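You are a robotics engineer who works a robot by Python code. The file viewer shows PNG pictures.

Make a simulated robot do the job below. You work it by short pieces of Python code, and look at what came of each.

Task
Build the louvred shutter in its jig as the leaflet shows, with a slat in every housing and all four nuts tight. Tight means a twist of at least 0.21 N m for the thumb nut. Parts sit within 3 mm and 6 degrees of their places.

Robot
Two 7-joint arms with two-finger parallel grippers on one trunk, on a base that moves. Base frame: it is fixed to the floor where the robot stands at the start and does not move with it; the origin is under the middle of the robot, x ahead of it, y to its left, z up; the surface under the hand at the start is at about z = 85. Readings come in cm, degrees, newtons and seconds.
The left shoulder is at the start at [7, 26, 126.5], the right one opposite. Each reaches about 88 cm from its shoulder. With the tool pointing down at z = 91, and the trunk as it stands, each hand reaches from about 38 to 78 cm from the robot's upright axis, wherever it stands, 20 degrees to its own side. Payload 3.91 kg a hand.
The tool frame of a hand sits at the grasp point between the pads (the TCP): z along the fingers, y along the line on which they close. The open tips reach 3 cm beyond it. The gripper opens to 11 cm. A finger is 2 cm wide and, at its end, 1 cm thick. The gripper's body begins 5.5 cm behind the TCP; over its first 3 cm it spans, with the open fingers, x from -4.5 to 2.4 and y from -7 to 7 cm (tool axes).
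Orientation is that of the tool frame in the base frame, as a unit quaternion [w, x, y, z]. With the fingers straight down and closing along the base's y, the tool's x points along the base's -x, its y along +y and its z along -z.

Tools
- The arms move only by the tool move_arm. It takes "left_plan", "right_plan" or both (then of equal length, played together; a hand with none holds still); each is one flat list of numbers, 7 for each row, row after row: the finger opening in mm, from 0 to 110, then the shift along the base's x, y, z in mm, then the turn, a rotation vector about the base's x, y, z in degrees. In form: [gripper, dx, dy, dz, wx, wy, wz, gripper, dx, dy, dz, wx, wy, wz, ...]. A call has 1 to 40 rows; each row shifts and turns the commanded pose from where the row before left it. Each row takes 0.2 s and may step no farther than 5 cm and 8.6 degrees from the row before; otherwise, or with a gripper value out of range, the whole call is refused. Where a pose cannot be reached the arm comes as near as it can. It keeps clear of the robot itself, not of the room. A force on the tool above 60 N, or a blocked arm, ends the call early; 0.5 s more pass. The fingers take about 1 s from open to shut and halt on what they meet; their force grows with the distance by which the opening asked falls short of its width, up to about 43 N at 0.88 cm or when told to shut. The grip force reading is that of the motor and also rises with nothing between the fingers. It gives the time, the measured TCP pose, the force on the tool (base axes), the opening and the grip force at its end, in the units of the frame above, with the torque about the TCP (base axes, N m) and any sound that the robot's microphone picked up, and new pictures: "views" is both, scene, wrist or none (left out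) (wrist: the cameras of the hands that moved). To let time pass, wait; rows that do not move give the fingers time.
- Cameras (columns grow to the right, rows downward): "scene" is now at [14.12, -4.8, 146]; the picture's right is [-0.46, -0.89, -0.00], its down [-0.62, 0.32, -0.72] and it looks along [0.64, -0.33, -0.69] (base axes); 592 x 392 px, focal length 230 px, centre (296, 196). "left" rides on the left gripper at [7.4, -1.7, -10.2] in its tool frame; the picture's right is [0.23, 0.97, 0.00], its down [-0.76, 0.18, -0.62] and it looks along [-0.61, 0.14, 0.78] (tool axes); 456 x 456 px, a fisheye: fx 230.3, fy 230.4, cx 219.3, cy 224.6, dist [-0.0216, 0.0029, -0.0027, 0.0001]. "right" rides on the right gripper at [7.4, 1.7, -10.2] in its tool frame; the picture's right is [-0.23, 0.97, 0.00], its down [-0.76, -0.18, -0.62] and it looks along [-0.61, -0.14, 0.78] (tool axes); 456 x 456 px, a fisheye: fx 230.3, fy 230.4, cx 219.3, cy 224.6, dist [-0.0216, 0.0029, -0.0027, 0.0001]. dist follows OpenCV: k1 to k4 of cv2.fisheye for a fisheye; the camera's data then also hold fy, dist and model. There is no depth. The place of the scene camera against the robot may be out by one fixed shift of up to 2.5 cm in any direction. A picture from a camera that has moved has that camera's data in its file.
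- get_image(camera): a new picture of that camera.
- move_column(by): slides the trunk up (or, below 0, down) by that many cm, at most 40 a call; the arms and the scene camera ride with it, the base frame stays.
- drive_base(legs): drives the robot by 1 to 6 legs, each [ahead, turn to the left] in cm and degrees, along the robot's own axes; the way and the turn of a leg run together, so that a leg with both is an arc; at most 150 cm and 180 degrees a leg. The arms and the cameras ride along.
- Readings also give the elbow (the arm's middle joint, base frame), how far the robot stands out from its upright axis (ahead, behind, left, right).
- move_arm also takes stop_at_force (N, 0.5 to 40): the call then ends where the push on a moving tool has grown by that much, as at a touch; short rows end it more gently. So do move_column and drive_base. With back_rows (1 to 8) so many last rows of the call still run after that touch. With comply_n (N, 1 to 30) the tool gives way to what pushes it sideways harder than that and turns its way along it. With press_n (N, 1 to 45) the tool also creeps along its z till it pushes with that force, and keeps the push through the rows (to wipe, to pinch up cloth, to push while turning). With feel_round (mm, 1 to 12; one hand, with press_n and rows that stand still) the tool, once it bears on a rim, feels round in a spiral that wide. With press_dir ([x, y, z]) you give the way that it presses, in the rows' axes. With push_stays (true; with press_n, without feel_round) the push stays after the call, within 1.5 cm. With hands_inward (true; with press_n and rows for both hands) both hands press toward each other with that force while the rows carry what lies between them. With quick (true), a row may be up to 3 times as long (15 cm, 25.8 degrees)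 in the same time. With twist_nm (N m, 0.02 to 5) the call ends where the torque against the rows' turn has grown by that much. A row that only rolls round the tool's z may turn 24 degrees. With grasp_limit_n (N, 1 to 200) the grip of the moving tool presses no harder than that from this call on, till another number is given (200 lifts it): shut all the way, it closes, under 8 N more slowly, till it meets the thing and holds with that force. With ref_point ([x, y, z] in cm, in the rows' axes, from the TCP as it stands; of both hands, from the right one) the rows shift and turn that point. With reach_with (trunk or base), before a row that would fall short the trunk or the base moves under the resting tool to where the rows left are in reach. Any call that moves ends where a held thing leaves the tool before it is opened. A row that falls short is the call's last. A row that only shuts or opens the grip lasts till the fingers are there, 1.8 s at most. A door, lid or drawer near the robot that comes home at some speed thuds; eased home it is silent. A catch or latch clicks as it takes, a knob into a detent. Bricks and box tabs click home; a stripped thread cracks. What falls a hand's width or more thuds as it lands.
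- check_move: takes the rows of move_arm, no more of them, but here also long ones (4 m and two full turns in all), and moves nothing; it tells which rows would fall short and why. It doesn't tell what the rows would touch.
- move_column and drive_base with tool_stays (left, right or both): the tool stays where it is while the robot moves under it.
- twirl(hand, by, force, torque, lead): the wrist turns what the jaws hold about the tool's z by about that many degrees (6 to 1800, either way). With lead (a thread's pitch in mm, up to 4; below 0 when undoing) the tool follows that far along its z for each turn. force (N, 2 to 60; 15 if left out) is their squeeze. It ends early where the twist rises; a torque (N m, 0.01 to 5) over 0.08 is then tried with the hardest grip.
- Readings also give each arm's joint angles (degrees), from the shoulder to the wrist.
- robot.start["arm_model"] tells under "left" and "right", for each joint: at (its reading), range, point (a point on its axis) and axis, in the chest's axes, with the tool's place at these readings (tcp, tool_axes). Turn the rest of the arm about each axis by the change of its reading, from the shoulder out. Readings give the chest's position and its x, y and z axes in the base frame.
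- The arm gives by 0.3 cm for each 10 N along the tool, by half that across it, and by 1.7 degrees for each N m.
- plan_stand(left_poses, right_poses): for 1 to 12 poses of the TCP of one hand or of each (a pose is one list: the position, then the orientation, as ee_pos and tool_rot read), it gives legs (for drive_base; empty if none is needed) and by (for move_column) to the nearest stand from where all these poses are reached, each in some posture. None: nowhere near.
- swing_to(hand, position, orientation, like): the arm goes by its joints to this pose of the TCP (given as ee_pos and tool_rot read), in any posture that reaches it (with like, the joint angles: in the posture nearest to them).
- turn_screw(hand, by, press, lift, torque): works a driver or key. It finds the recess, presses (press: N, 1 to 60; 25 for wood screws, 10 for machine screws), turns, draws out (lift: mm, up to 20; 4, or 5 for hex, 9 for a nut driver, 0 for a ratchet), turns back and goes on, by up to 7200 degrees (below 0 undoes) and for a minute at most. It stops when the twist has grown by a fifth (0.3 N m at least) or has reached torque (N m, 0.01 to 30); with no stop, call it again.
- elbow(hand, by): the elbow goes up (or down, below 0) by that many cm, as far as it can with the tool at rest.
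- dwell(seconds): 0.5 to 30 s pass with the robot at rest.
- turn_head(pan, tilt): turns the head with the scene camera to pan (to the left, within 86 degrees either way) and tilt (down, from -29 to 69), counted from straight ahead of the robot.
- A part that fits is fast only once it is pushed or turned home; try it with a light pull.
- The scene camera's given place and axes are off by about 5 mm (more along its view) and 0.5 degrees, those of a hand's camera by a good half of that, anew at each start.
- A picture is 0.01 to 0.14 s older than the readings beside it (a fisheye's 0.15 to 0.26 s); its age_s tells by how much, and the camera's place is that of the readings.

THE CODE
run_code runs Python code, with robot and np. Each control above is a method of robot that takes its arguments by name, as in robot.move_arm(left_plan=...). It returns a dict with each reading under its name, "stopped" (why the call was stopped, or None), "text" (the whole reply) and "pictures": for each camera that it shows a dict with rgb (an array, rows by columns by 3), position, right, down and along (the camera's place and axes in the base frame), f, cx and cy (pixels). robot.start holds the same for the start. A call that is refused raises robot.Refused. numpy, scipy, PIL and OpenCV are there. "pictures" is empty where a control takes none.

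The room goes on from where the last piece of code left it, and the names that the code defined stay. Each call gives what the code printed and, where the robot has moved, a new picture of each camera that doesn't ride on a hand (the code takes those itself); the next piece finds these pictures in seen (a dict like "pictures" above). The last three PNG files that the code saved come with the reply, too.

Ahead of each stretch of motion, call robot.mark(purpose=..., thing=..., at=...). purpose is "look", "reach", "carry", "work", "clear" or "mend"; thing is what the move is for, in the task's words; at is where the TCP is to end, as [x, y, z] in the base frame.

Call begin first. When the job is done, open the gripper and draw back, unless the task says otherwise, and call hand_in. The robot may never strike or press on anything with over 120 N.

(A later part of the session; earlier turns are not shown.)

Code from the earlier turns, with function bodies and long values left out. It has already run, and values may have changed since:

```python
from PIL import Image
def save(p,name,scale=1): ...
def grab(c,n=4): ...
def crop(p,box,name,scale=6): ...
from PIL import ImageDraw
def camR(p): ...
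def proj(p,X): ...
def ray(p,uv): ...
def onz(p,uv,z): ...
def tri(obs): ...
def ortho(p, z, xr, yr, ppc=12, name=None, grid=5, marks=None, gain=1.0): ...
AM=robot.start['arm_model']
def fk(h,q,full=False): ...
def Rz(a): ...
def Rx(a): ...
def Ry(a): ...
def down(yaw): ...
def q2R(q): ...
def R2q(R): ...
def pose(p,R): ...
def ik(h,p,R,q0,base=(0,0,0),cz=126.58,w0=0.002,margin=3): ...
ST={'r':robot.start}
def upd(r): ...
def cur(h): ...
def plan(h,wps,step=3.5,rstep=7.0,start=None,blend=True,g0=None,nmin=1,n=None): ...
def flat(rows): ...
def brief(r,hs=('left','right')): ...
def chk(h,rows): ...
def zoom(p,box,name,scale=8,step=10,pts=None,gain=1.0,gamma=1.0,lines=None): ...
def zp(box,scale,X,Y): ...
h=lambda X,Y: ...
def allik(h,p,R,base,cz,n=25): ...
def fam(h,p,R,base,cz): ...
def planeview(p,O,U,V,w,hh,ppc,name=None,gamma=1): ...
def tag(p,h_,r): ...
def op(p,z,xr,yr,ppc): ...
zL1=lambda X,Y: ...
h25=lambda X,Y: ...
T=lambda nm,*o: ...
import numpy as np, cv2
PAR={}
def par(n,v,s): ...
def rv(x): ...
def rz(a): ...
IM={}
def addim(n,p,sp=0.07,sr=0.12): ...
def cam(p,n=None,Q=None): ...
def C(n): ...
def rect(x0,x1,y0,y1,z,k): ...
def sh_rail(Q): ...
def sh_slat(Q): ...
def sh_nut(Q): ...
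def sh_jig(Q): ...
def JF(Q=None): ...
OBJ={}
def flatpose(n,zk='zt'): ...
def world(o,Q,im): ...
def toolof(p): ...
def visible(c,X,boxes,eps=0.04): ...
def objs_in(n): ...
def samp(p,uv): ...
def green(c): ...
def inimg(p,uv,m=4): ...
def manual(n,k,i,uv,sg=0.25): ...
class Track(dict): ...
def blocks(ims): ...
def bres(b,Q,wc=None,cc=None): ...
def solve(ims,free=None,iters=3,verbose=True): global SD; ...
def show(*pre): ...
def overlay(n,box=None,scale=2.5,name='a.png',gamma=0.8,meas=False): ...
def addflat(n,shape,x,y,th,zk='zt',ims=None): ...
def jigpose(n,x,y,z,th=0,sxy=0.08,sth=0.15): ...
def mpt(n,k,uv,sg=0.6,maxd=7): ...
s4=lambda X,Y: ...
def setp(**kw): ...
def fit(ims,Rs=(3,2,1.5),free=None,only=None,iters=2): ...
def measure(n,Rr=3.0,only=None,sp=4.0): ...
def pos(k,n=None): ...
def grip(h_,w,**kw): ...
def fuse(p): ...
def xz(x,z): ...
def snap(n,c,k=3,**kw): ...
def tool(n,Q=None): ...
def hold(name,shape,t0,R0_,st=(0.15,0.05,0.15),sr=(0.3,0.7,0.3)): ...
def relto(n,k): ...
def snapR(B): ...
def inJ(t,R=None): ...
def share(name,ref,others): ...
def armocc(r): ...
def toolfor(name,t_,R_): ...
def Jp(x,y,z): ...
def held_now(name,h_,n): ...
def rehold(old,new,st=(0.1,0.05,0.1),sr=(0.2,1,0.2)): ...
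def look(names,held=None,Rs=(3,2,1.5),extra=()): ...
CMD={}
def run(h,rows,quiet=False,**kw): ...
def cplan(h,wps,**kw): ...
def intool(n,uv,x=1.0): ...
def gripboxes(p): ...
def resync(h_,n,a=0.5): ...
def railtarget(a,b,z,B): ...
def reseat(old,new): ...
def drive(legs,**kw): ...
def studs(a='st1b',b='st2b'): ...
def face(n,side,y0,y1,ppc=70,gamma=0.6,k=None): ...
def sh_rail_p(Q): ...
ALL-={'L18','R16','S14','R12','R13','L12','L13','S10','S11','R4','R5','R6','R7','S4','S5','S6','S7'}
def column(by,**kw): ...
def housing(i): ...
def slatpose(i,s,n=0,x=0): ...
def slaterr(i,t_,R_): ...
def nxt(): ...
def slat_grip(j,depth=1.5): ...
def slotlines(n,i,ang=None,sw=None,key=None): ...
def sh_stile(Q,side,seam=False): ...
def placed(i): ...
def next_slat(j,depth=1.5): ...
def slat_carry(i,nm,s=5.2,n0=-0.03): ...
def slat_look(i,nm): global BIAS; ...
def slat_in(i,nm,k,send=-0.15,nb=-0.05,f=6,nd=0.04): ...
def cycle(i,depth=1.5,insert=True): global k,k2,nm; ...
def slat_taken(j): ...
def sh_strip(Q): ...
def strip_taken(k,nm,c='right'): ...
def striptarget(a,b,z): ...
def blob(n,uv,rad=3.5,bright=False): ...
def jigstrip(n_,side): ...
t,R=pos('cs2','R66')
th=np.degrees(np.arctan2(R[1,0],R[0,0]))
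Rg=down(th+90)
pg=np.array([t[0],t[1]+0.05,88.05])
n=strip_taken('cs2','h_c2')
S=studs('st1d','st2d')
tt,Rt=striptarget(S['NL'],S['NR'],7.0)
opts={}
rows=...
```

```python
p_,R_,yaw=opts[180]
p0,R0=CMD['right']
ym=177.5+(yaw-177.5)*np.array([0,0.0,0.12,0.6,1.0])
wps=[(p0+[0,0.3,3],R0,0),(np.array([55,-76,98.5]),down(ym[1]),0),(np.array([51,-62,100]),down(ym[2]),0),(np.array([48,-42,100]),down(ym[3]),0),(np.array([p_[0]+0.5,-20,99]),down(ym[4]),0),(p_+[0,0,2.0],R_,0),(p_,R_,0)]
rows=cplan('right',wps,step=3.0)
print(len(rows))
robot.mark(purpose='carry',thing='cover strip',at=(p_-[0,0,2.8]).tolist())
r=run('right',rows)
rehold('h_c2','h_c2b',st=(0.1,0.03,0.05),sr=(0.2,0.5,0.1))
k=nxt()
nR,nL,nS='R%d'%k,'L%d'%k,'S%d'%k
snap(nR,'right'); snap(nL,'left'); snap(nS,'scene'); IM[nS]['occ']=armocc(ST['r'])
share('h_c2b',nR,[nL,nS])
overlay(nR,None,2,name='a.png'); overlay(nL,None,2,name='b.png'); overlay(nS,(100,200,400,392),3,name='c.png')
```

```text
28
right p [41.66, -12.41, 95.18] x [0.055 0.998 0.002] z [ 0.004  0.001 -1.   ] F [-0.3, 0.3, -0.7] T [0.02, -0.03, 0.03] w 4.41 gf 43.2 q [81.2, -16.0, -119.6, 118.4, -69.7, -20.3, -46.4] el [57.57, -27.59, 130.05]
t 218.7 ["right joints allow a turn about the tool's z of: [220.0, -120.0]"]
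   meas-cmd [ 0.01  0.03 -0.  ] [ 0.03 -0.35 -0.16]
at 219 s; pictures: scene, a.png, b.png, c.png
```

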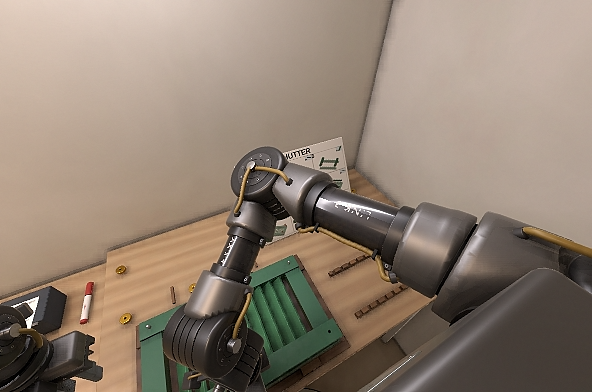

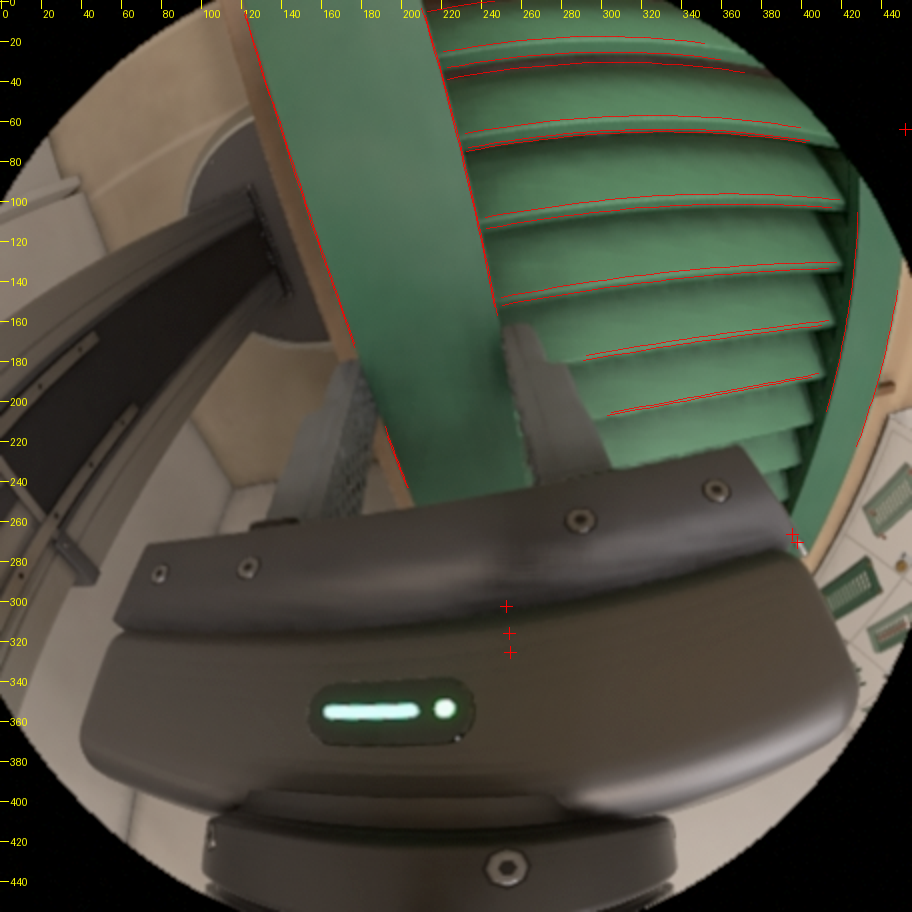

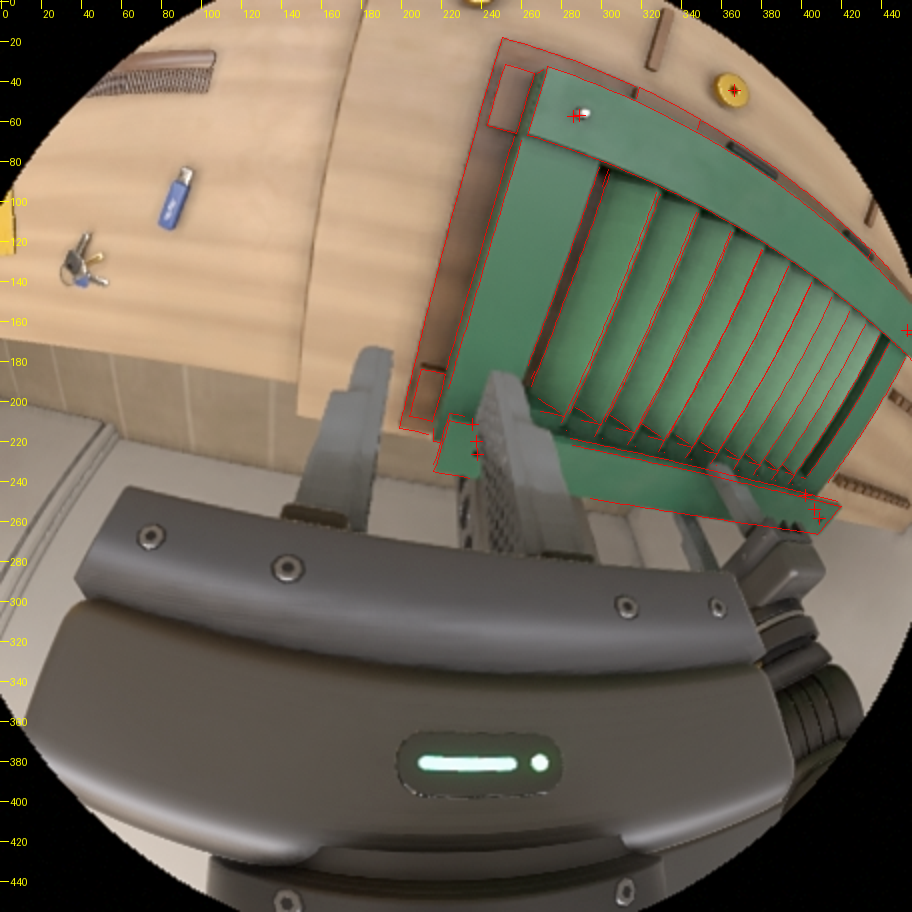

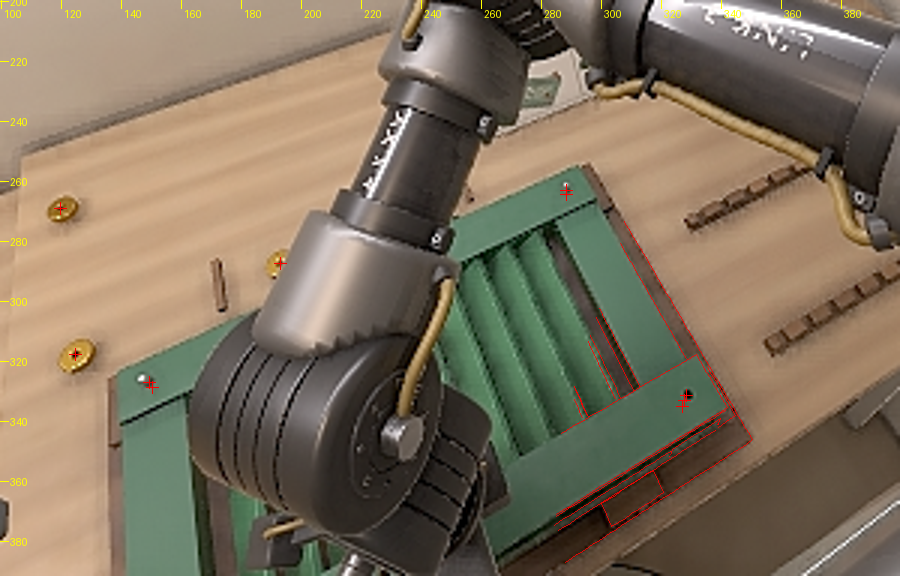

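```python
for n in (nR,nL,nS): OBJ['st2d']['ims'].discard(n)
ns=[nR,nL,nS]
pre=tuple(n+'.' for n in ns)+('h_c2b.',)
fit(ns,(3,2,1.5),free=lambda k:k.startswith(pre)); ALL.update(ns)
show(nR+'.',nL+'.',nS+'.','h_c2b.')
H=world(OBJ['h_c2b'],PAR,nR)[4]; print(H); print(S['NL'],S['NR'])
print('in jig frame',inJ(*pos('h_c2b',nR)))
overlay(nL,(200,190,260,250),12,name='a.png'); overlay(nL,(380,225,440,285),12,name='b.png'); overlay(nS,(305,305,365,365),12,name='c.png')
```

```text
{'R72': (621, 0.37), 'L72': (902, 0.29), 'S72': (162, 0.16)}
h_c2b.x=-0.06(0.03)  h_c2b.rx=-0.00(0.19)  h_c2b.y=0.00(0.01)  h_c2b.ry=-0.55(0.11)  h_c2b.z=2.29(0.02)  h_c2b.rz=0.02(0.05)  R72.tx=-0.05(0.04)  R72.rx=-0.08(0.07)  R72.ty=0.13(0.02)  R72.ry=-0.06(0.07)  R72.tz=-0.13(0.02)  R72.rz=0.13(0.04)  L72.tx=-0.10(0.04)  L72.rx=-0.15(0.04)  L72.ty=0.04(0.02)  L72.ry=-0.11(0.06)  L72.tz=-0.16(0.03)  L72.rz=0.01(0.04)  S72.tx=0.03(0.06)  S72.rx=0.02(0.05)  S72.ty=0.02(0.06)  S72.ry=-0.02(0.05)  S72.tz=-0.03(0.06)  S72.rz=-0.02(0.05)
[[ 40.59432262 -32.33104703  93.00138284]
 [ 42.71019156   7.6125148   92.60968267]]
[42.6783638   7.60180714 91.45199044] [ 40.63011482 -32.34719959  91.45199044]
in jig frame (array([-11.25,  -0.03,   6.94]), array([   0.56,    0.38, -179.92]))
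at 219 s; pictures: a.png, b.png, c.png
```

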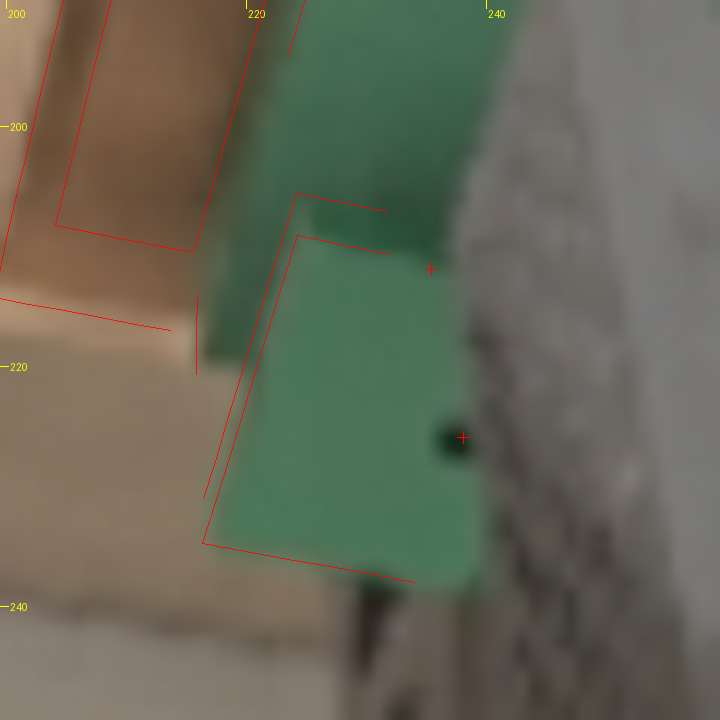

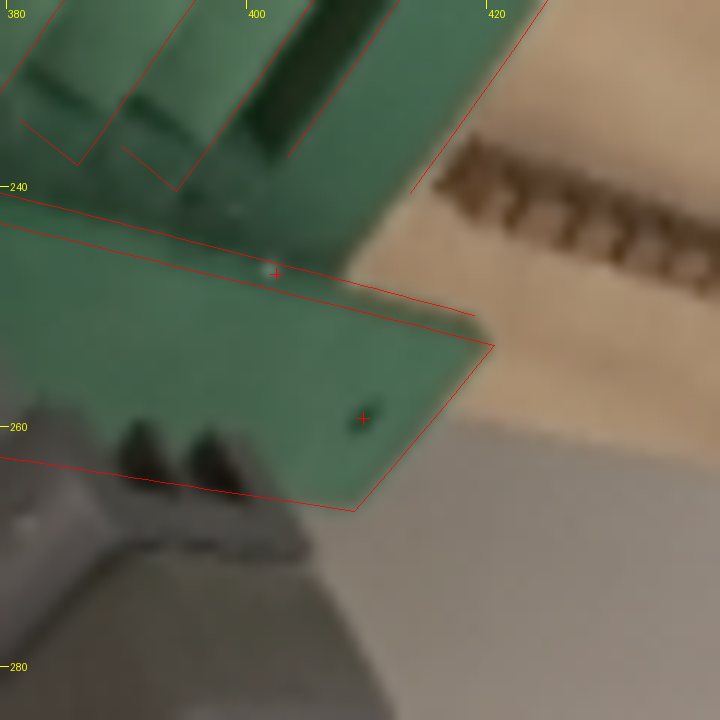

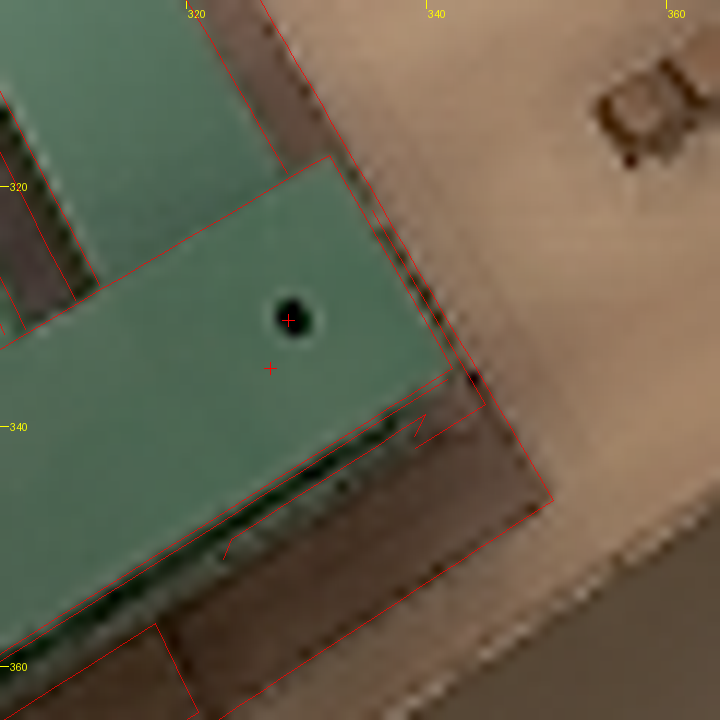

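```python
rows=[[0,0,0,-2.5,-0.1,0,0]]*4+[[0,0,0,-3.5,0,0,0]]*4+[[0,0,0,-2.5,0,0,0]]*2
r=run('right',rows,stop_at_force=3.5)
t_,R_h=held_now('h_c2b','right',nR); print(inJ(t_,R_h))
```

```text
right p [41.61, -12.33, 92.41] x [0.054 0.999 0.   ] z [ 0.  0. -1.] F [0.8, 1.6, 0.0] T [0.29, -0.02, 0.12] w 4.41 gf 43.2 q [77.7, -15.6, -122.3, 114.4, -67.9, -22.5, -50.5] el [57.05, -27.58, 127.99]
t 221.1 ["right joints allow a turn about the tool's z of: [220.0, -120.0]"]
   meas-cmd [-0.04  0.11  0.13] [ 0.36 -0.1  -0.08]
(array([-11.31,   0.04,   4.17]), array([ 6.5000e-01,  1.4000e-01, -1.7984e+02]))
at 221 s; pictures: scene
```

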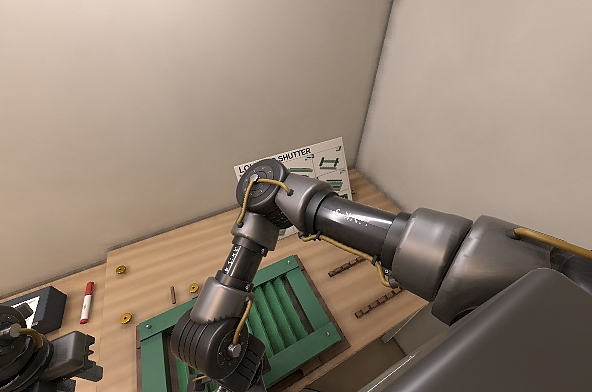

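```python
k=nxt()
nR2,nL2,nS2='R%d'%k,'L%d'%k,'S%d'%k
rehold('h_c2b','h_c2c',st=(0.1,0.03,0.05),sr=(0.2,2,0.1))
snap(nR2,'right'); snap(nL2,'left'); snap(nS2,'scene'); IM[nS2]['occ']=armocc(ST['r'])
share('h_c2c',nR2,[nL2,nS2])
overlay(nL2,(200,180,260,240),12,name='a.png'); overlay(nL2,(380,215,440,275),12,name='b.png'); overlay(nS2,(305,305,365,365),12,name='c.png')
```

```text
at 221 s; pictures: a.png, b.png, c.png
```

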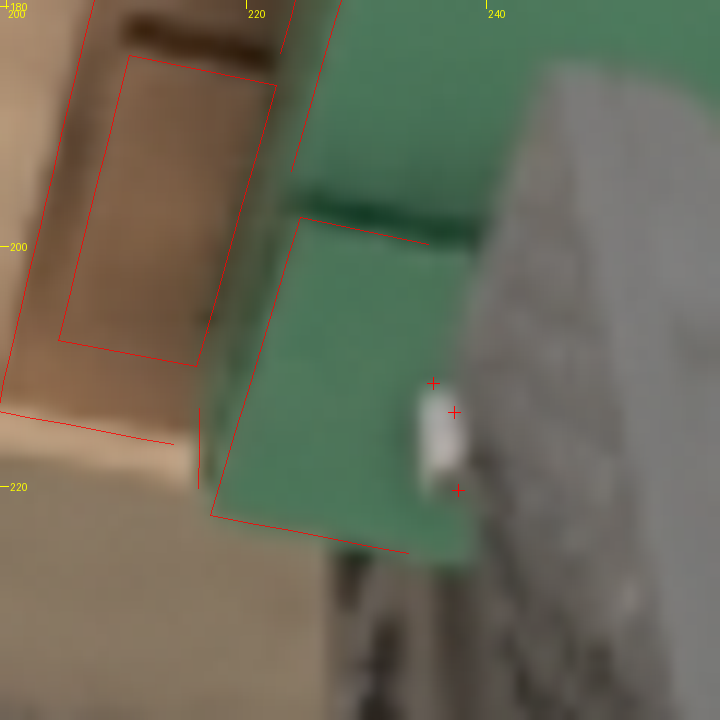

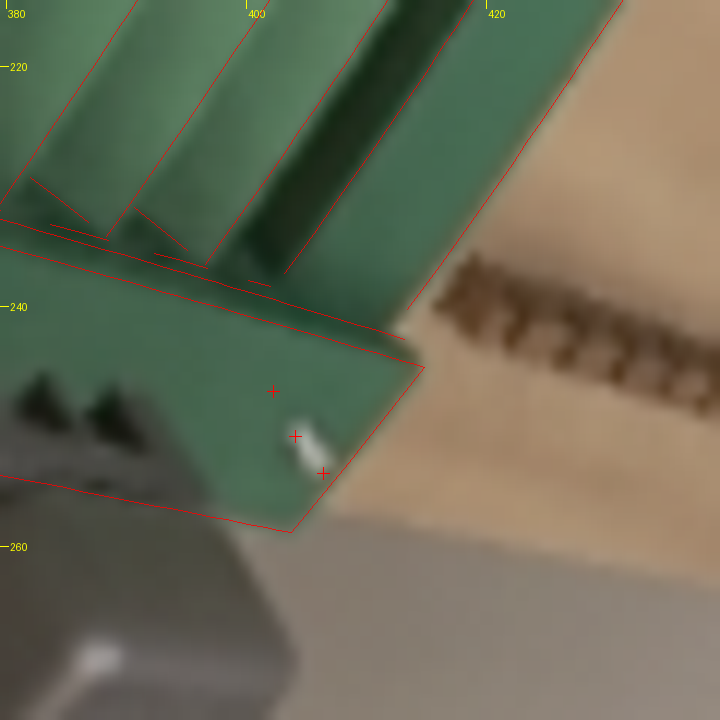

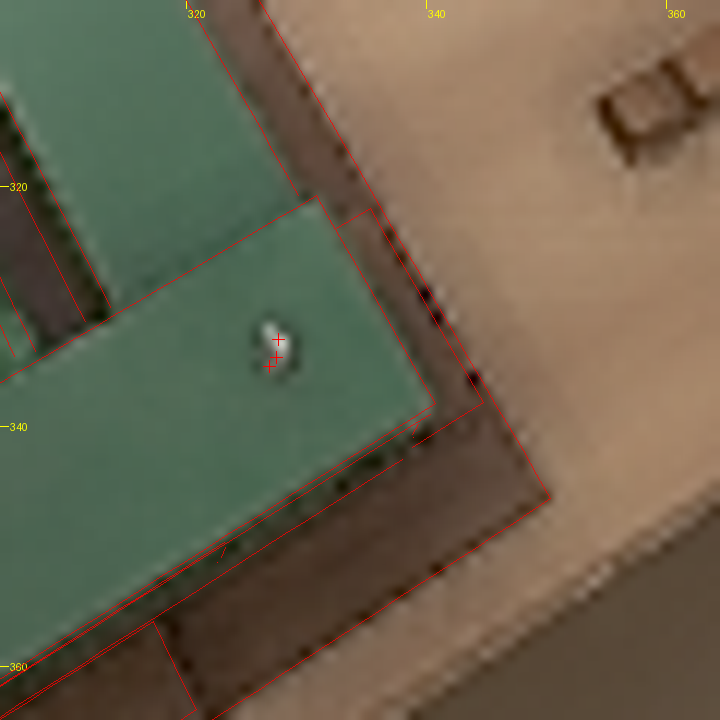

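```python
print(AM['left']['range'])
base=ST['r']['robot x, y, heading']
def reach(h,p,yaw,base,cz):
    q,e,el=fam(h,p,down(yaw),base,cz); return np.round(q).tolist(),round(e,2),np.round(el).tolist()
N={'nA':(73.21,13.40,88.3),'nB':(72.52,-5.11,88.3),'nC':(90.68,14.08,88.3),'nD':(81,-77,88.3)}
for cz in (137.1,143,126):
    print('cz',cz)
    for h in ('left','right'):
        for k_,p in list(N.items())+[(k_,(v[0],v[1],93.3)) for k_,v in S.items()]:
            o=reach(h,p,177,base,cz)
            if o[1]<0.3: print(' ',h,k_,o)
zoom(IM[nL],(340,20,390,70),'a.png',14)
zoom(IM[nR],(0,20,200,330),'b.png',3,gamma=0.7)
zoom(IM[nS],(100,250,160,335),'c.png',10)
```

```text
[[-66.0, 170.0], [-23.0, 147.0], [-147.0, 147.0], [2.0, 144.0], [-84.0, 84.0], [-115.0, 115.0], [-172.0, 172.0]]
cz 137.1
  left nA ([79.0, 27.0, -120.0, 74.0, -54.0, -1.0, -41.0], np.float64(0.0), [59.0, 26.0, 129.0])
  left nB ([76.0, 4.0, -115.0, 63.0, -61.0, -1.0, -30.0], np.float64(0.0), [61.0, 12.0, 126.0])
  left FL ([86.0, 25.0, -122.0, 99.0, -58.0, -9.0, -18.0], np.float64(0.0), [60.0, 25.0, 133.0])
  left NL ([85.0, 13.0, -144.0, 138.0, -50.0, -42.0, 22.0], np.float64(0.01), [62.0, 18.0, 131.0])
  right FR ([85.0, 23.0, -121.0, 99.0, -58.0, -9.0, -14.0], np.float64(0.0), [57.0, -52.0, 132.0])
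  right NR ([84.0, 8.0, -142.0, 138.0, -52.0, -41.0, 28.0], np.float64(0.01), [59.0, -44.0, 131.0])
cz 143
  left nA ([71.0, 23.0, -118.0, 62.0, -50.0, -0.0, -47.0], np.float64(0.0), [59.0, 24.0, 130.0])
  left nB ([68.0, 1.0, -115.0, 49.0, -57.0, -1.0, -37.0], np.float64(0.0), [59.0, 9.0, 128.0])
  left FL ([77.0, 24.0, -121.0, 91.0, -55.0, -12.0, -24.0], np.float64(0.0), [60.0, 25.0, 134.0])
  left NL ([72.0, 21.0, -136.0, 128.0, -54.0, -44.0, 9.0], np.float64(0.0), [59.0, 23.0, 130.0])
  right FR ([77.0, 21.0, -120.0, 91.0, -56.0, -12.0, -21.0], np.float64(0.0), [57.0, -52.0, 133.0])
  right NR ([72.0, 16.0, -135.0, 127.0, -56.0, -43.0, 15.0], np.float64(0.0), [56.0, -49.0, 129.0])
cz 126
  left nA ([93.0, 31.0, -121.0, 88.0, -61.0, 4.0, -33.0], np.float64(0.0), [59.0, 29.0, 126.0])
  left nB ([89.0, 8.0, -114.0, 79.0, -66.0, 4.0, -19.0], np.float64(0.0), [63.0, 14.0, 124.0])
  left FL ([101.0, 27.0, -122.0, 111.0, -62.0, 0.0, -9.0], np.float64(0.0), [60.0, 26.0, 131.0])
  right FR ([100.0, 24.0, -121.0, 111.0, -62.0, -0.0, -6.0], np.float64(0.0), [57.0, -53.0, 131.0])
at 221 s; pictures: a.png, b.png, c.png
```

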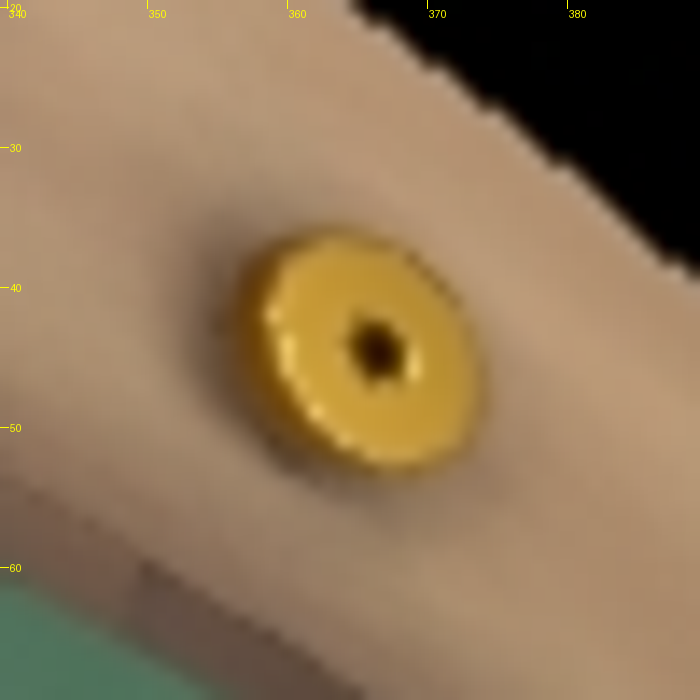

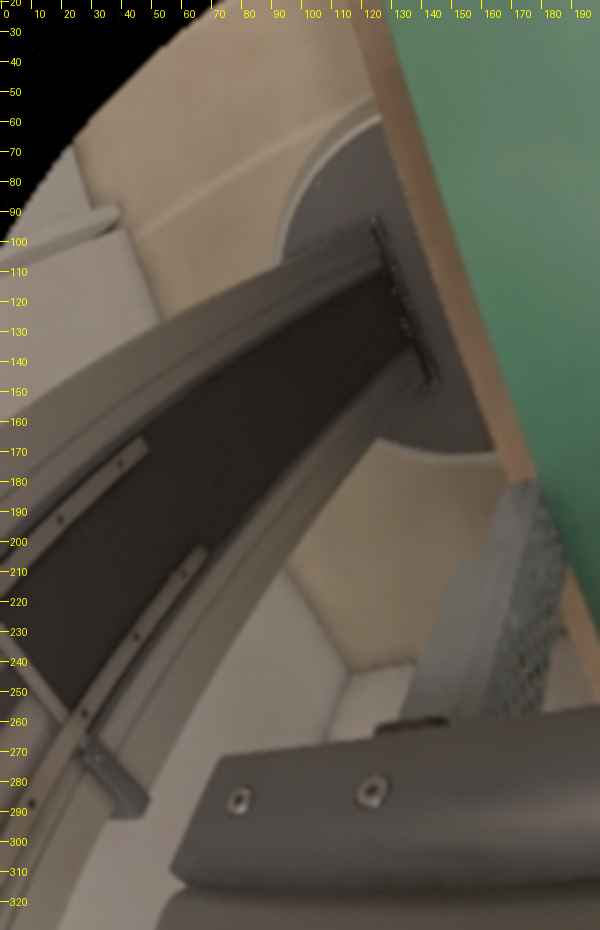

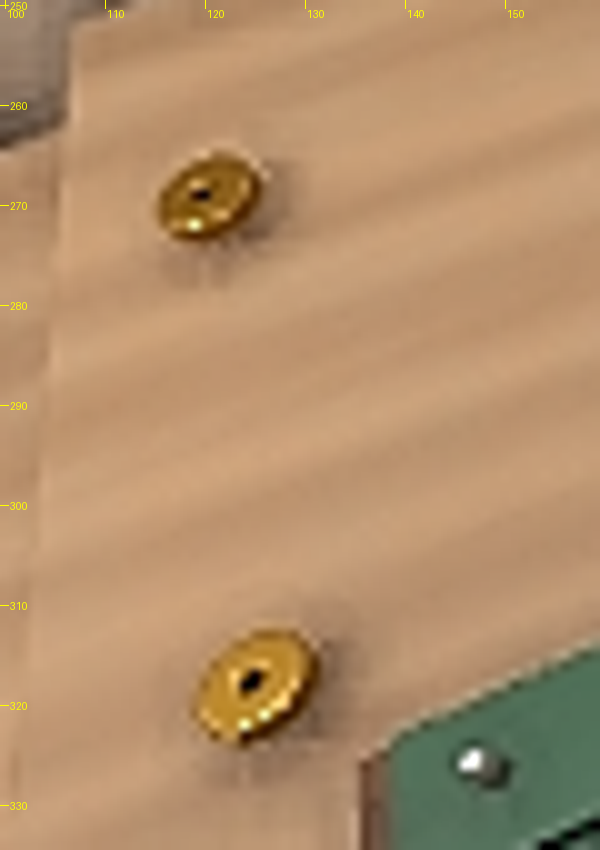

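```python
c=C(nR); print(c['position'])
rim=[(93,105),(95,92),(101,78),(110,67),(122,59),(128,166),(140,170),(155,171)]
for zb in (15,20,25,30,35,40):
    P_=np.array([onz(c,uv,zb) for uv in rim]); d=np.linalg.norm(P_[:,:2]-np.array(base[:2]),axis=1)
    print(zb,np.round(d,1),np.round([onz(c,uv,zb)[:2] for uv in [(124,93),(143,147)]],1).tolist())
print('table edge',[np.round(onz(c,uv,84.95),1) for uv in [(110,10),(128,70),(150,135),(165,178)]])
cl=C(nL); print('table edge L',[np.round(onz(cl,uv,84.95),1) for uv in [(150,207),(190,214),(215,219),(430,261),(450,264)]])
```

```text
[ 43.65260072  -5.34386775 105.65341154]
15 [28.5 28.4 28.1 27.4 26.2 29.2 28.8 28. ] [[6.6, -0.7], [4.9, -25.7]]
20 [25.8 26.  26.  25.7 24.9 26.2 26.  25.5] [[8.7, -0.9], [7.1, -24.6]]
25 [23.2 23.6 24.  24.1 23.7 23.2 23.3 23.1] [[10.7, -1.2], [9.2, -23.5]]
30 [20.6 21.4 22.1 22.6 22.6 20.3 20.6 20.8] [[12.8, -1.4], [11.3, -22.3]]
35 [18.2 19.2 20.4 21.2 21.6 17.4 18.  18.7] [[14.8, -1.7], [13.5, -21.2]]
40 [15.8 17.3 18.9 20.  20.8 14.6 15.5 16.7] [[16.8, -2.0], [15.6, -20.1]]
table edge [array([36.7,  4.4, 85. ]), array([36.4, -2.4, 85. ]), array([36. , -9.1, 85. ]), array([ 35.6, -13.9,  85. ])]
table edge L [array([38.2, 21.5, 85. ]), array([37.9, 14.4, 85. ]), array([37.5, 10. , 85. ]), array([ 33.6, -62.1,  85. ]), array([ 33. , -83.3,  85. ])]
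at 221 s; pictures: none, as the robot has not moved
```

```python
XD=np.array([81,-77,86.3])
cand=[]
for n in IM:
    try: c=C(n)
    except Exception as e: continue
    uv=proj(c,XD); h_,w_=c['rgb'].shape[:2]
    if 5<uv[0]<w_-5 and 5<uv[1]<h_-5 and (n[0]=='S' or np.hypot(uv[0]-219,uv[1]-224)<235):
        cand.append((n,np.round(uv),round(float(np.linalg.norm(c['position']-XD)))))
print(len(cand)); print([(a,b.tolist(),d) for a,b,d in cand])
cand.sort(key=lambda t:t[2])
sel=[c_ for c_ in cand if c_[0][0]!='S'][:14]+[c_ for c_ in cand if c_[0] in ('S1','S66','S72','S73')]
W=Image.new('RGB',(6*200,3*200))
for i,(n,uv,d) in enumerate(sel[:18]):
    u,v=int(uv[0]),int(uv[1]); im=zoom(IM[n],(u-20,v-20,u+20,v+20),None,5,step=10); ImageDraw.Draw(im).text((150,180),n,fill=(255,255,0)); W.paste(im,((i%6)*200,(i//6)*200))
W.save('a.png')
```

```text
39
[('R0', [158.0, 281.0], 69), ('S1', [367.0, 148.0], 116), ('S2', [361.0, 173.0], 99), ('L5', [303.0, 375.0], 84), ('S3', [361.0, 172.0], 99), ('L6', [301.0, 383.0], 84), ('S4', [361.0, 172.0], 99), ('L7', [303.0, 379.0], 84), ('S5', [361.0, 172.0], 99), ('L8', [302.0, 379.0], 84), ('S6', [361.0, 172.0], 99), ('L9', [304.0, 382.0], 84), ('S7', [361.0, 172.0], 99), ('L10', [236.0, 355.0], 98), ('S8', [361.0, 173.0], 99), ('L11', [236.0, 355.0], 98), ('S9', [361.0, 173.0], 99), ('L12', [236.0, 355.0], 98), ('S10', [361.0, 173.0], 99), ('L13', [236.0, 355.0], 98), ('S11', [361.0, 173.0], 99), ('L14', [236.0, 355.0], 98), ('S12', [361.0, 173.0], 99), ('L15', [119.0, 364.0], 80), ('L16', [114.0, 377.0], 79), ('S13', [359.0, 174.0], 99), ('S14', [359.0, 174.0], 99), ('S15', [355.0, 191.0], 106), ('S22', [355.0, 191.0], 106), ('S60', [355.0, 191.0], 105), ('S61', [355.0, 191.0], 106), ('S62', [355.0, 191.0], 105), ('S64', [355.0, 191.0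], 106), ('S65', [355.0, 191.0], 106), ('S66', [354.0, 192.0], 106), ('R72', [393.0, 328.0], 83), ('S72', [355.0, 191.0], 106), ('R73', [397.0, 335.0], 82), ('S73', [355.0, 192.0], 106)]
at 221 s; pictures: a.png
```

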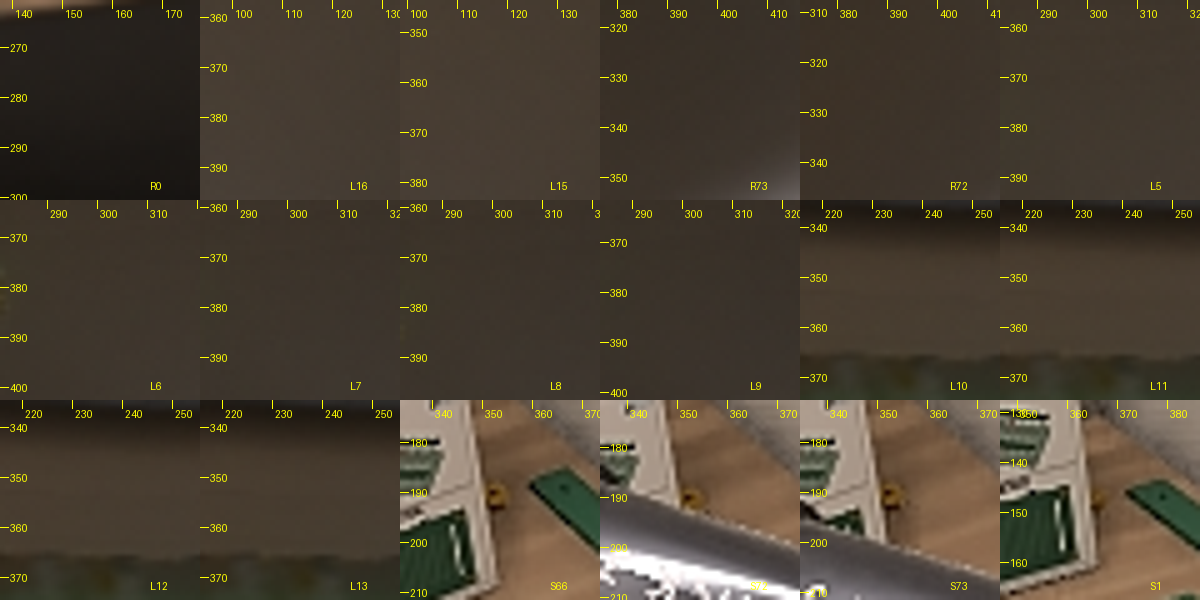

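```python
def avgim(ns):
    p=dict(C(ns[0])); p['rgb']=np.mean([IM[n]['rgb'].astype(float) for n in ns],0).astype(np.uint8); return p
pa=avgim(['S64','S65','S66']); pb=avgim(['S3','S4','S5','S6','S7'])
zoom(IM['S66'],(320,125,390,220),'a.png',10,gamma=0.8)
zoom(IM['S3'],(325,100,395,200),'b.png',10,gamma=0.8)
zoom(IM['R66'],(0,10,100,130),'c.png',7,gamma=0.8)
for n,uv in (('S66',(352.4,191.0)),('S1',(365.6,148.0))): print(n,onz(C(n),uv,86.3),C(n)['position'])
```

```text
S66 [ 81.74189476 -76.4544842   86.3       ] [ 29.96840953 -16.23527842 156.27659186]
S1 [ 81.20918557 -76.05131617  86.3       ] [ 13.87152241  -3.15085171 145.56687343]
at 221 s; pictures: a.png, b.png, c.png
```

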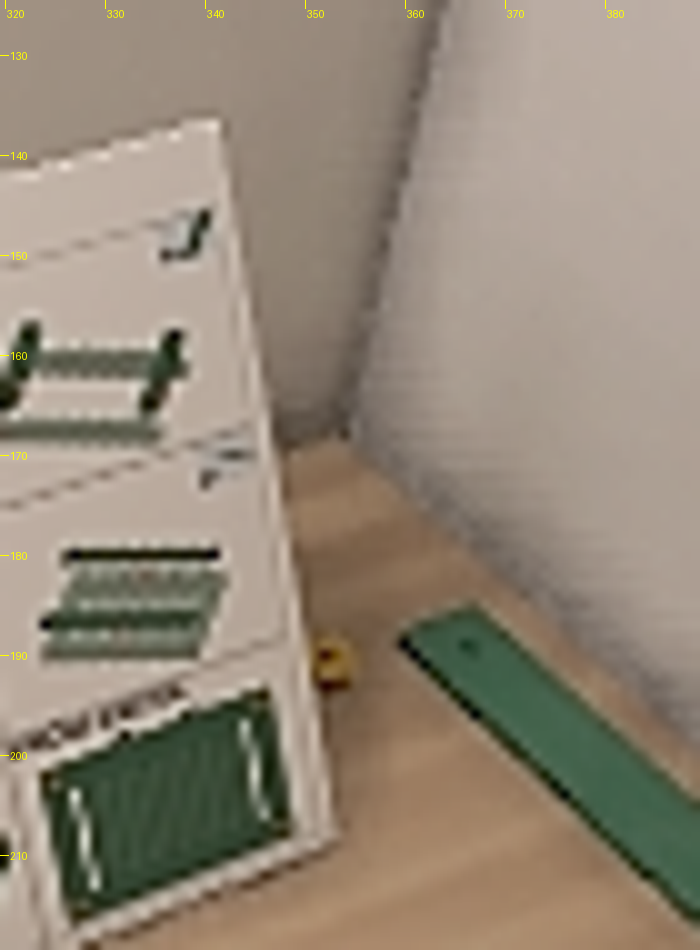

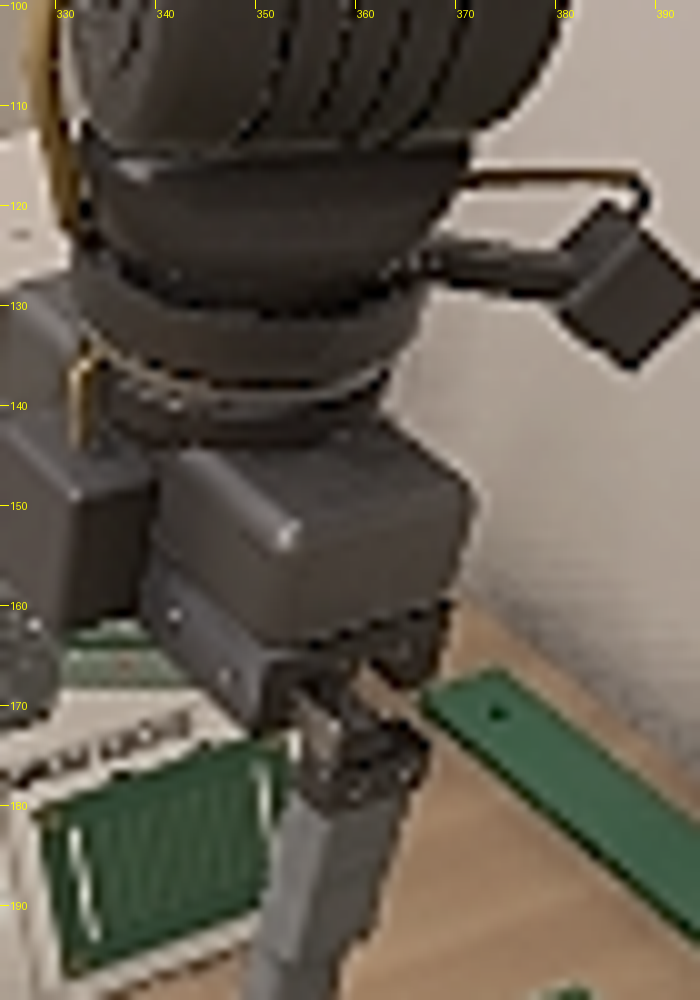

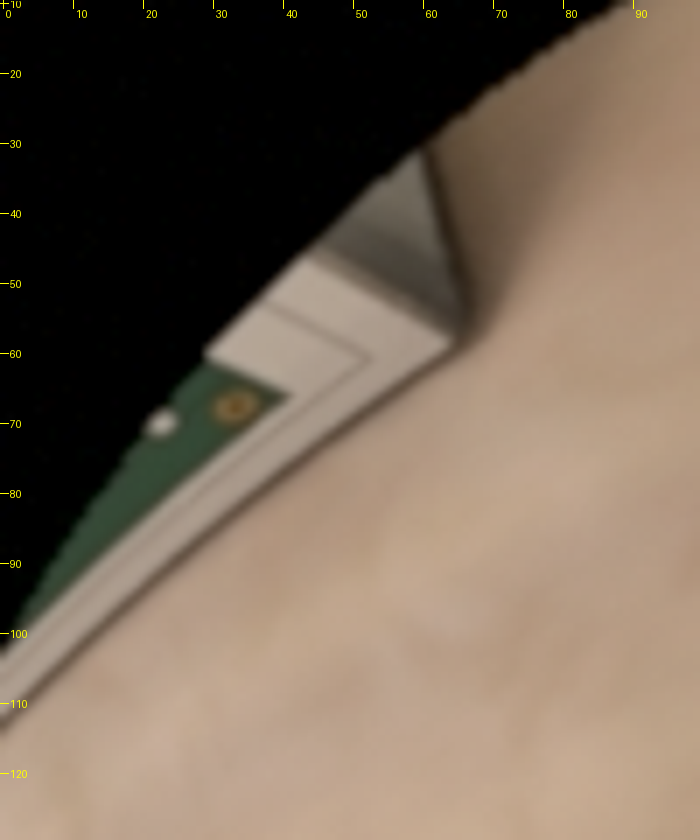

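```python
cS=C('S66'); cR=C('R66')
nD=onz(cS,(352.2,190.1),86.34); print('nD',nD)
print('corner',onz(cR,(65,58),85.1),onz(cS,(353.3,208.3),85.1),'base plate edge',onz(cR,(60.5,31),85.0),onz(cR,(66.5,54),85.0))
print('bottom edge',onz(cR,(0,113),85.0),onz(cS,(259.5,248),85.0))
b0=onz(cR,(65,58),85.1); bl=onz(cS,(259.5,248),85.0); e=(bl-b0); e[2]=0; e/=np.linalg.norm(e); print('dir',np.degrees(np.arctan2(e[1],e[0])))
d=ray(cS,(341.5,136.5)); s=((b0-cS['position'])@e)/(d@e); top=cS['position']+s*d; print('top',top)
print('nD gap to the edge plane',(b0-nD)@e)
print(tri([(C('S66'),(341.5,136.5)),(C('S1'),(357.5,100))]))
zoom(IM['S1'],(320,80,400,180),'a.png',9,gamma=0.8)
for b in ([24,-13,-2.6],[26,-13.5,-2.6],[28,-14,-2.6],[26,-14,5],[28,-14,5],[28,-15,-10]):
    for cz in (120,126):
        print(b,cz,'nD',reach('right',(nD[0],nD[1],88.3),90,b,cz)[:2],'nC',reach('left',N['nC'],177,b,cz)[1],'nB',reach('right',N['nB'],177,b,cz)[1])
```

```text
nD [ 82.21479029 -76.73084857  86.34      ]
corner [ 73.75399162 -69.90233392  85.1       ] [ 74.17532086 -70.79718513  85.1       ] base plate edge [ 76.8655609  -70.28384653  85.        ] [ 74.07263487 -70.13435846  85.        ]
bottom edge [ 74.26740518 -58.17744417  85.        ] [ 76.130731   -28.77646722  85.        ]
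dir 86.69245067436887
top [ 88.25875209 -70.74059067 111.81942196]
nD gap to the edge plane 6.328989276062788
(array([106.97305436, -88.64496654,  97.40682248]), [array([0.6, 0. ]), array([-0.6, -0. ])])
[24, -13, -2.6] 120 nD ([89.0, 33.0, -144.0, 21.0, -61.0, 49.0, -1.0], np.float64(0.35)) nC 0.0 nB 0.0
[24, -13, -2.6] 126 nD ([82.0, 32.0, -144.0, 18.0, -52.0, 50.0, 6.0], np.float64(0.61)) nC 0.0 nB 0.0
[26, -13.5, -2.6] 120 nD ([90.0, 38.0, -128.0, 27.0, -71.0, 34.0, -8.0], np.float64(0.0)) nC 0.0 nB 0.0
[26, -13.5, -2.6] 126 nD ([84.0, 36.0, -135.0, 24.0, -59.0, 40.0, -0.0], np.float64(0.01)) nC 0.0 nB 0.0
[28, -14, -2.6] 120 nD ([91.0, 46.0, -114.0, 40.0, -75.0, 18.0, -7.0], np.float64(0.0)) nC 0.0 nB 0.0
[28, -14, -2.6] 126 nD ([82.0, 43.0, -112.0, 32.0, -70.0, 19.0, -9.0], np.float64(0.0)) nC 0.0 nB 0.0
[26, -14, 5] 120 nD ([93.0, 57.0, -116.0, 45.0, -74.0, 17.0, -5.0], np.float64(0.0)) nC 0.0 nB 0.0
[26, -14, 5] 126 nD ([82.0, 54.0, -111.0, 38.0, -69.0, 18.0, -7.0], np.float64(0.0)) nC 0.0 nB 0.0
[28, -14, 5] 120 nD ([96.0, 62.0, -117.0, 54.0, -73.0, 15.0, -1.0], np.float64(0.0)) nC 0.0 nB 0.0
[28, -14, 5] 126 nD ([84.0, 60.0, -112.0, 49.0, -67.0, 15.0, -2.0], np.float64(0.0)) nC 0.0 nB 0.0
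[28, -15, -10] 120 nD ([90.0, 28.0, -128.0, 27.0, -71.0, 34.0, -6.0], np.float64(0.01)) nC 0.0 nB 2.59
[28, -15, -10] 126 nD ([84.0, 26.0, -136.0, 24.0, -59.0, 40.0, 2.0], np.float64(0.01)) nC 0.0 nB 2.66
at 221 s; pictures: a.png
```

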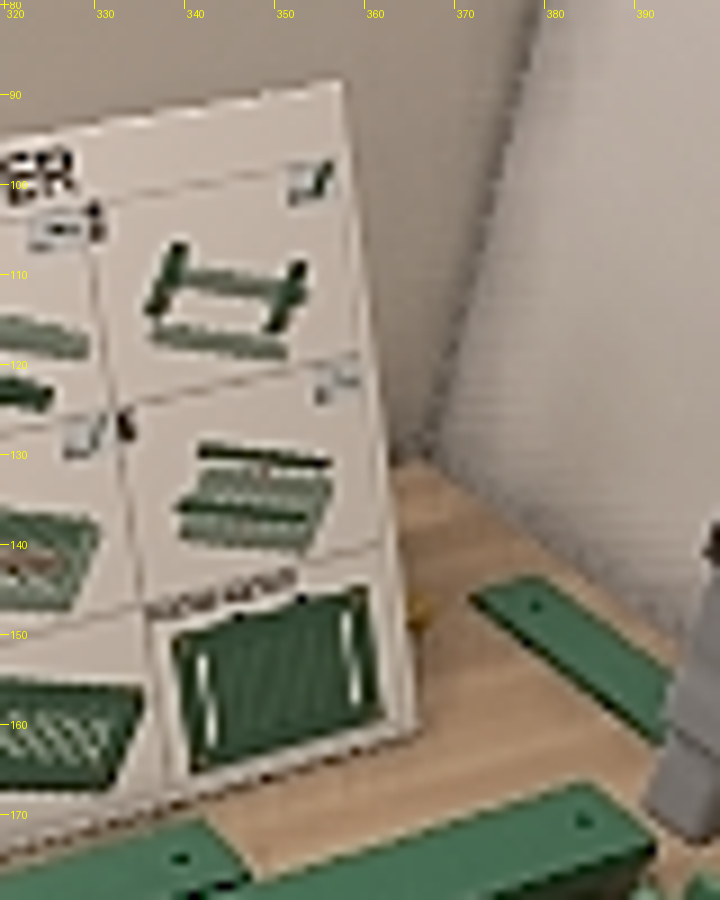

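```python
print('strip hole by scene',onz(cS,(366.5,189.1),85.8),'by hand',world(OBJ['cs2'],PAR,'R66')[4])
print([k for k in IM['S66'].keys()])
out=[]
for n in IM:
    if n[0]!='S' and n[0]!='L': continue
    nr='R'+n[1:]
    if nr not in IM or 'tp' not in IM[nr]: continue
    t,Rr=IM[nr]['tp'],IM[nr]['tR']; c=C(n); v=t-Rr[:,2]*10-c['position']; dist=np.linalg.norm(v); v/=dist
    out.append((n,np.round(Rr.T@v,2).tolist(),round(dist),np.round(proj(c,t-Rr[:,2]*10)).tolist()))
for o in out: print(o)
```

```text
strip hole by scene [ 79.8930975  -83.28380096  85.8       ] by hand [[ 39.64717452 -81.24957506  85.81171649]
 [ 79.61002341 -83.00708663  85.82970955]]
['position', 'right', 'down', 'along', 'f', 'cx', 'cy', 'age_s', 'rgb', 'hand', 'f32', 'occ', 'lin']
('L0', [-0.33, -0.94, -0.04], 48, [-1000.0, -1000.0])
('L1', [0.99, 0.11, 0.07], 43, [-1000.0, -1000.0])
('L2', [0.99, 0.12, 0.07], 44, [-1000.0, -1000.0])
('S1', [0.54, -0.68, 0.5], 50, [347.0, 139.0])
('S2', [0.55, -0.68, 0.49], 50, [346.0, 139.0])
('L3', [0.84, 0.42, -0.35], 44, [-1000.0, -1000.0])
('L4', [0.79, 0.4, -0.47], 47, [-1000.0, -1000.0])
('L5', [0.79, -0.48, -0.37], 50, [301.0, 500.0])
('S3', [0.55, -0.68, 0.49], 50, [346.0, 138.0])
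('L6', [0.78, -0.48, -0.4], 51, [297.0, 510.0])
('S4', [0.55, -0.68, 0.49], 50, [347.0, 138.0])
('L7', [0.78, -0.47, -0.42], 51, [298.0, 507.0])
('S5', [0.55, -0.68, 0.49], 50, [347.0, 138.0])
('L8', [0.77, -0.47, -0.42], 51, [298.0, 508.0])
('S6', [0.55, -0.68, 0.49], 50, [346.0, 139.0])
('L9', [0.9, -0.43, -0.09], 58, [279.0, 442.0])
('S7', [0.55, -0.68, 0.49], 50, [346.0, 139.0])
('L10', [0.95, -0.16, 0.25], 74, [195.0, 369.0])
('S8', [0.55, -0.68, 0.49], 50, [347.0, 138.0])
('L11', [0.03, 0.96, 0.29], 46, [163.0, 358.0])
('S9', [0.6, -0.52, 0.6], 67, [368.0, 177.0])
('L12', [0.03, 0.93, 0.35], 47, [165.0, 343.0])
('S10', [0.58, -0.49, 0.65], 72, [366.0, 193.0])
('L13', [-0.01, 0.93, 0.38], 48, [163.0, 337.0])
('S11', [0.49, 0.31, 0.82], 50, [308.0, 241.0])
('L14', [-0.03, 0.99, 0.11], 54, [144.0, 396.0])
('S12', [0.47, 0.29, 0.84], 53, [307.0, 250.0])
('L15', [-0.65, 0.75, -0.12], 61, [-45.0, 365.0])
('L16', [-0.64, 0.74, -0.21], 61, [-53.0, 382.0])
('L17', [-0.22, 0.98, -0.01], 56, [488.0, 328.0])
('S13', [0.4, 0.29, 0.87], 54, [307.0, 255.0])
('S14', [0.45, 0.53, 0.72], 47, [357.0, 213.0])
('S15', [0.39, 0.46, 0.8], 55, [351.0, 242.0])
('L22', [-0.25, 0.95, -0.19], 31, [409.0, 228.0])
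('S22', [0.38, 0.55, 0.74], 60, [221.0, 320.0])
('L23', [-0.24, 0.97, -0.09], 30, [389.0, 209.0])
('L24', [-0.24, 0.97, -0.04], 31, [379.0, 200.0])
('S61', [0.35, 0.86, 0.37], 65, [327.0, 269.0])
('L62', [0.93, -0.25, 0.26], 49, [517.0, 171.0])
('S62', [0.21, -0.62, 0.76], 68, [274.0, 216.0])
('L64', [0.91, -0.14, 0.4], 30, [482.0, 169.0])
('S64', [-0.08, -0.55, 0.83], 62, [212.0, 265.0])
('L66', [0.02, 0.99, 0.14], 95, [513.0, 245.0])
('S66', [0.37, 0.71, 0.6], 88, [413.0, 188.0])
('L72', [-0.78, -0.53, 0.33], 35, [380.0, 309.0])
('S72', [0.08, 0.21, 0.97], 53, [243.0, 367.0])
('L73', [-0.76, -0.52, 0.4], 36, [372.0, 293.0])
('S73', [0.08, 0.21, 0.97], 55, [244.0, 370.0])
at 221 s; pictures: none, as the robot has not moved
```

```python
def handgrid(n,nr,box,file,scale,yp=0):
    t,Rr=IM[nr]['tp'],IM[nr]['tR']; c=C(n); L=[]
    for x in (-6.5,-5.5,-4.5,0,4.5,9.5):
        L.append([tuple(proj(c,t+Rr@np.array([x,yp,z]))) for z in np.arange(3,-31,-1.)])
    for z in (-5.5,-10,-15,-20,-25):
        L.append([tuple(proj(c,t+Rr@np.array([x,yp,z]))) for x in np.arange(-6.5,10,1.)])
    zoom(IM[n],box,file,scale,lines=L,gamma=0.7)
handgrid('L24','R24',(290,90,456,330),'a.png',4)
handgrid('L22','R22',(310,120,456,340),'b.png',4)
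handgrid('S61','R61',(280,190,380,320),'c.png',7)
```

```text
at 221 s; pictures: a.png, b.png, c.png
```

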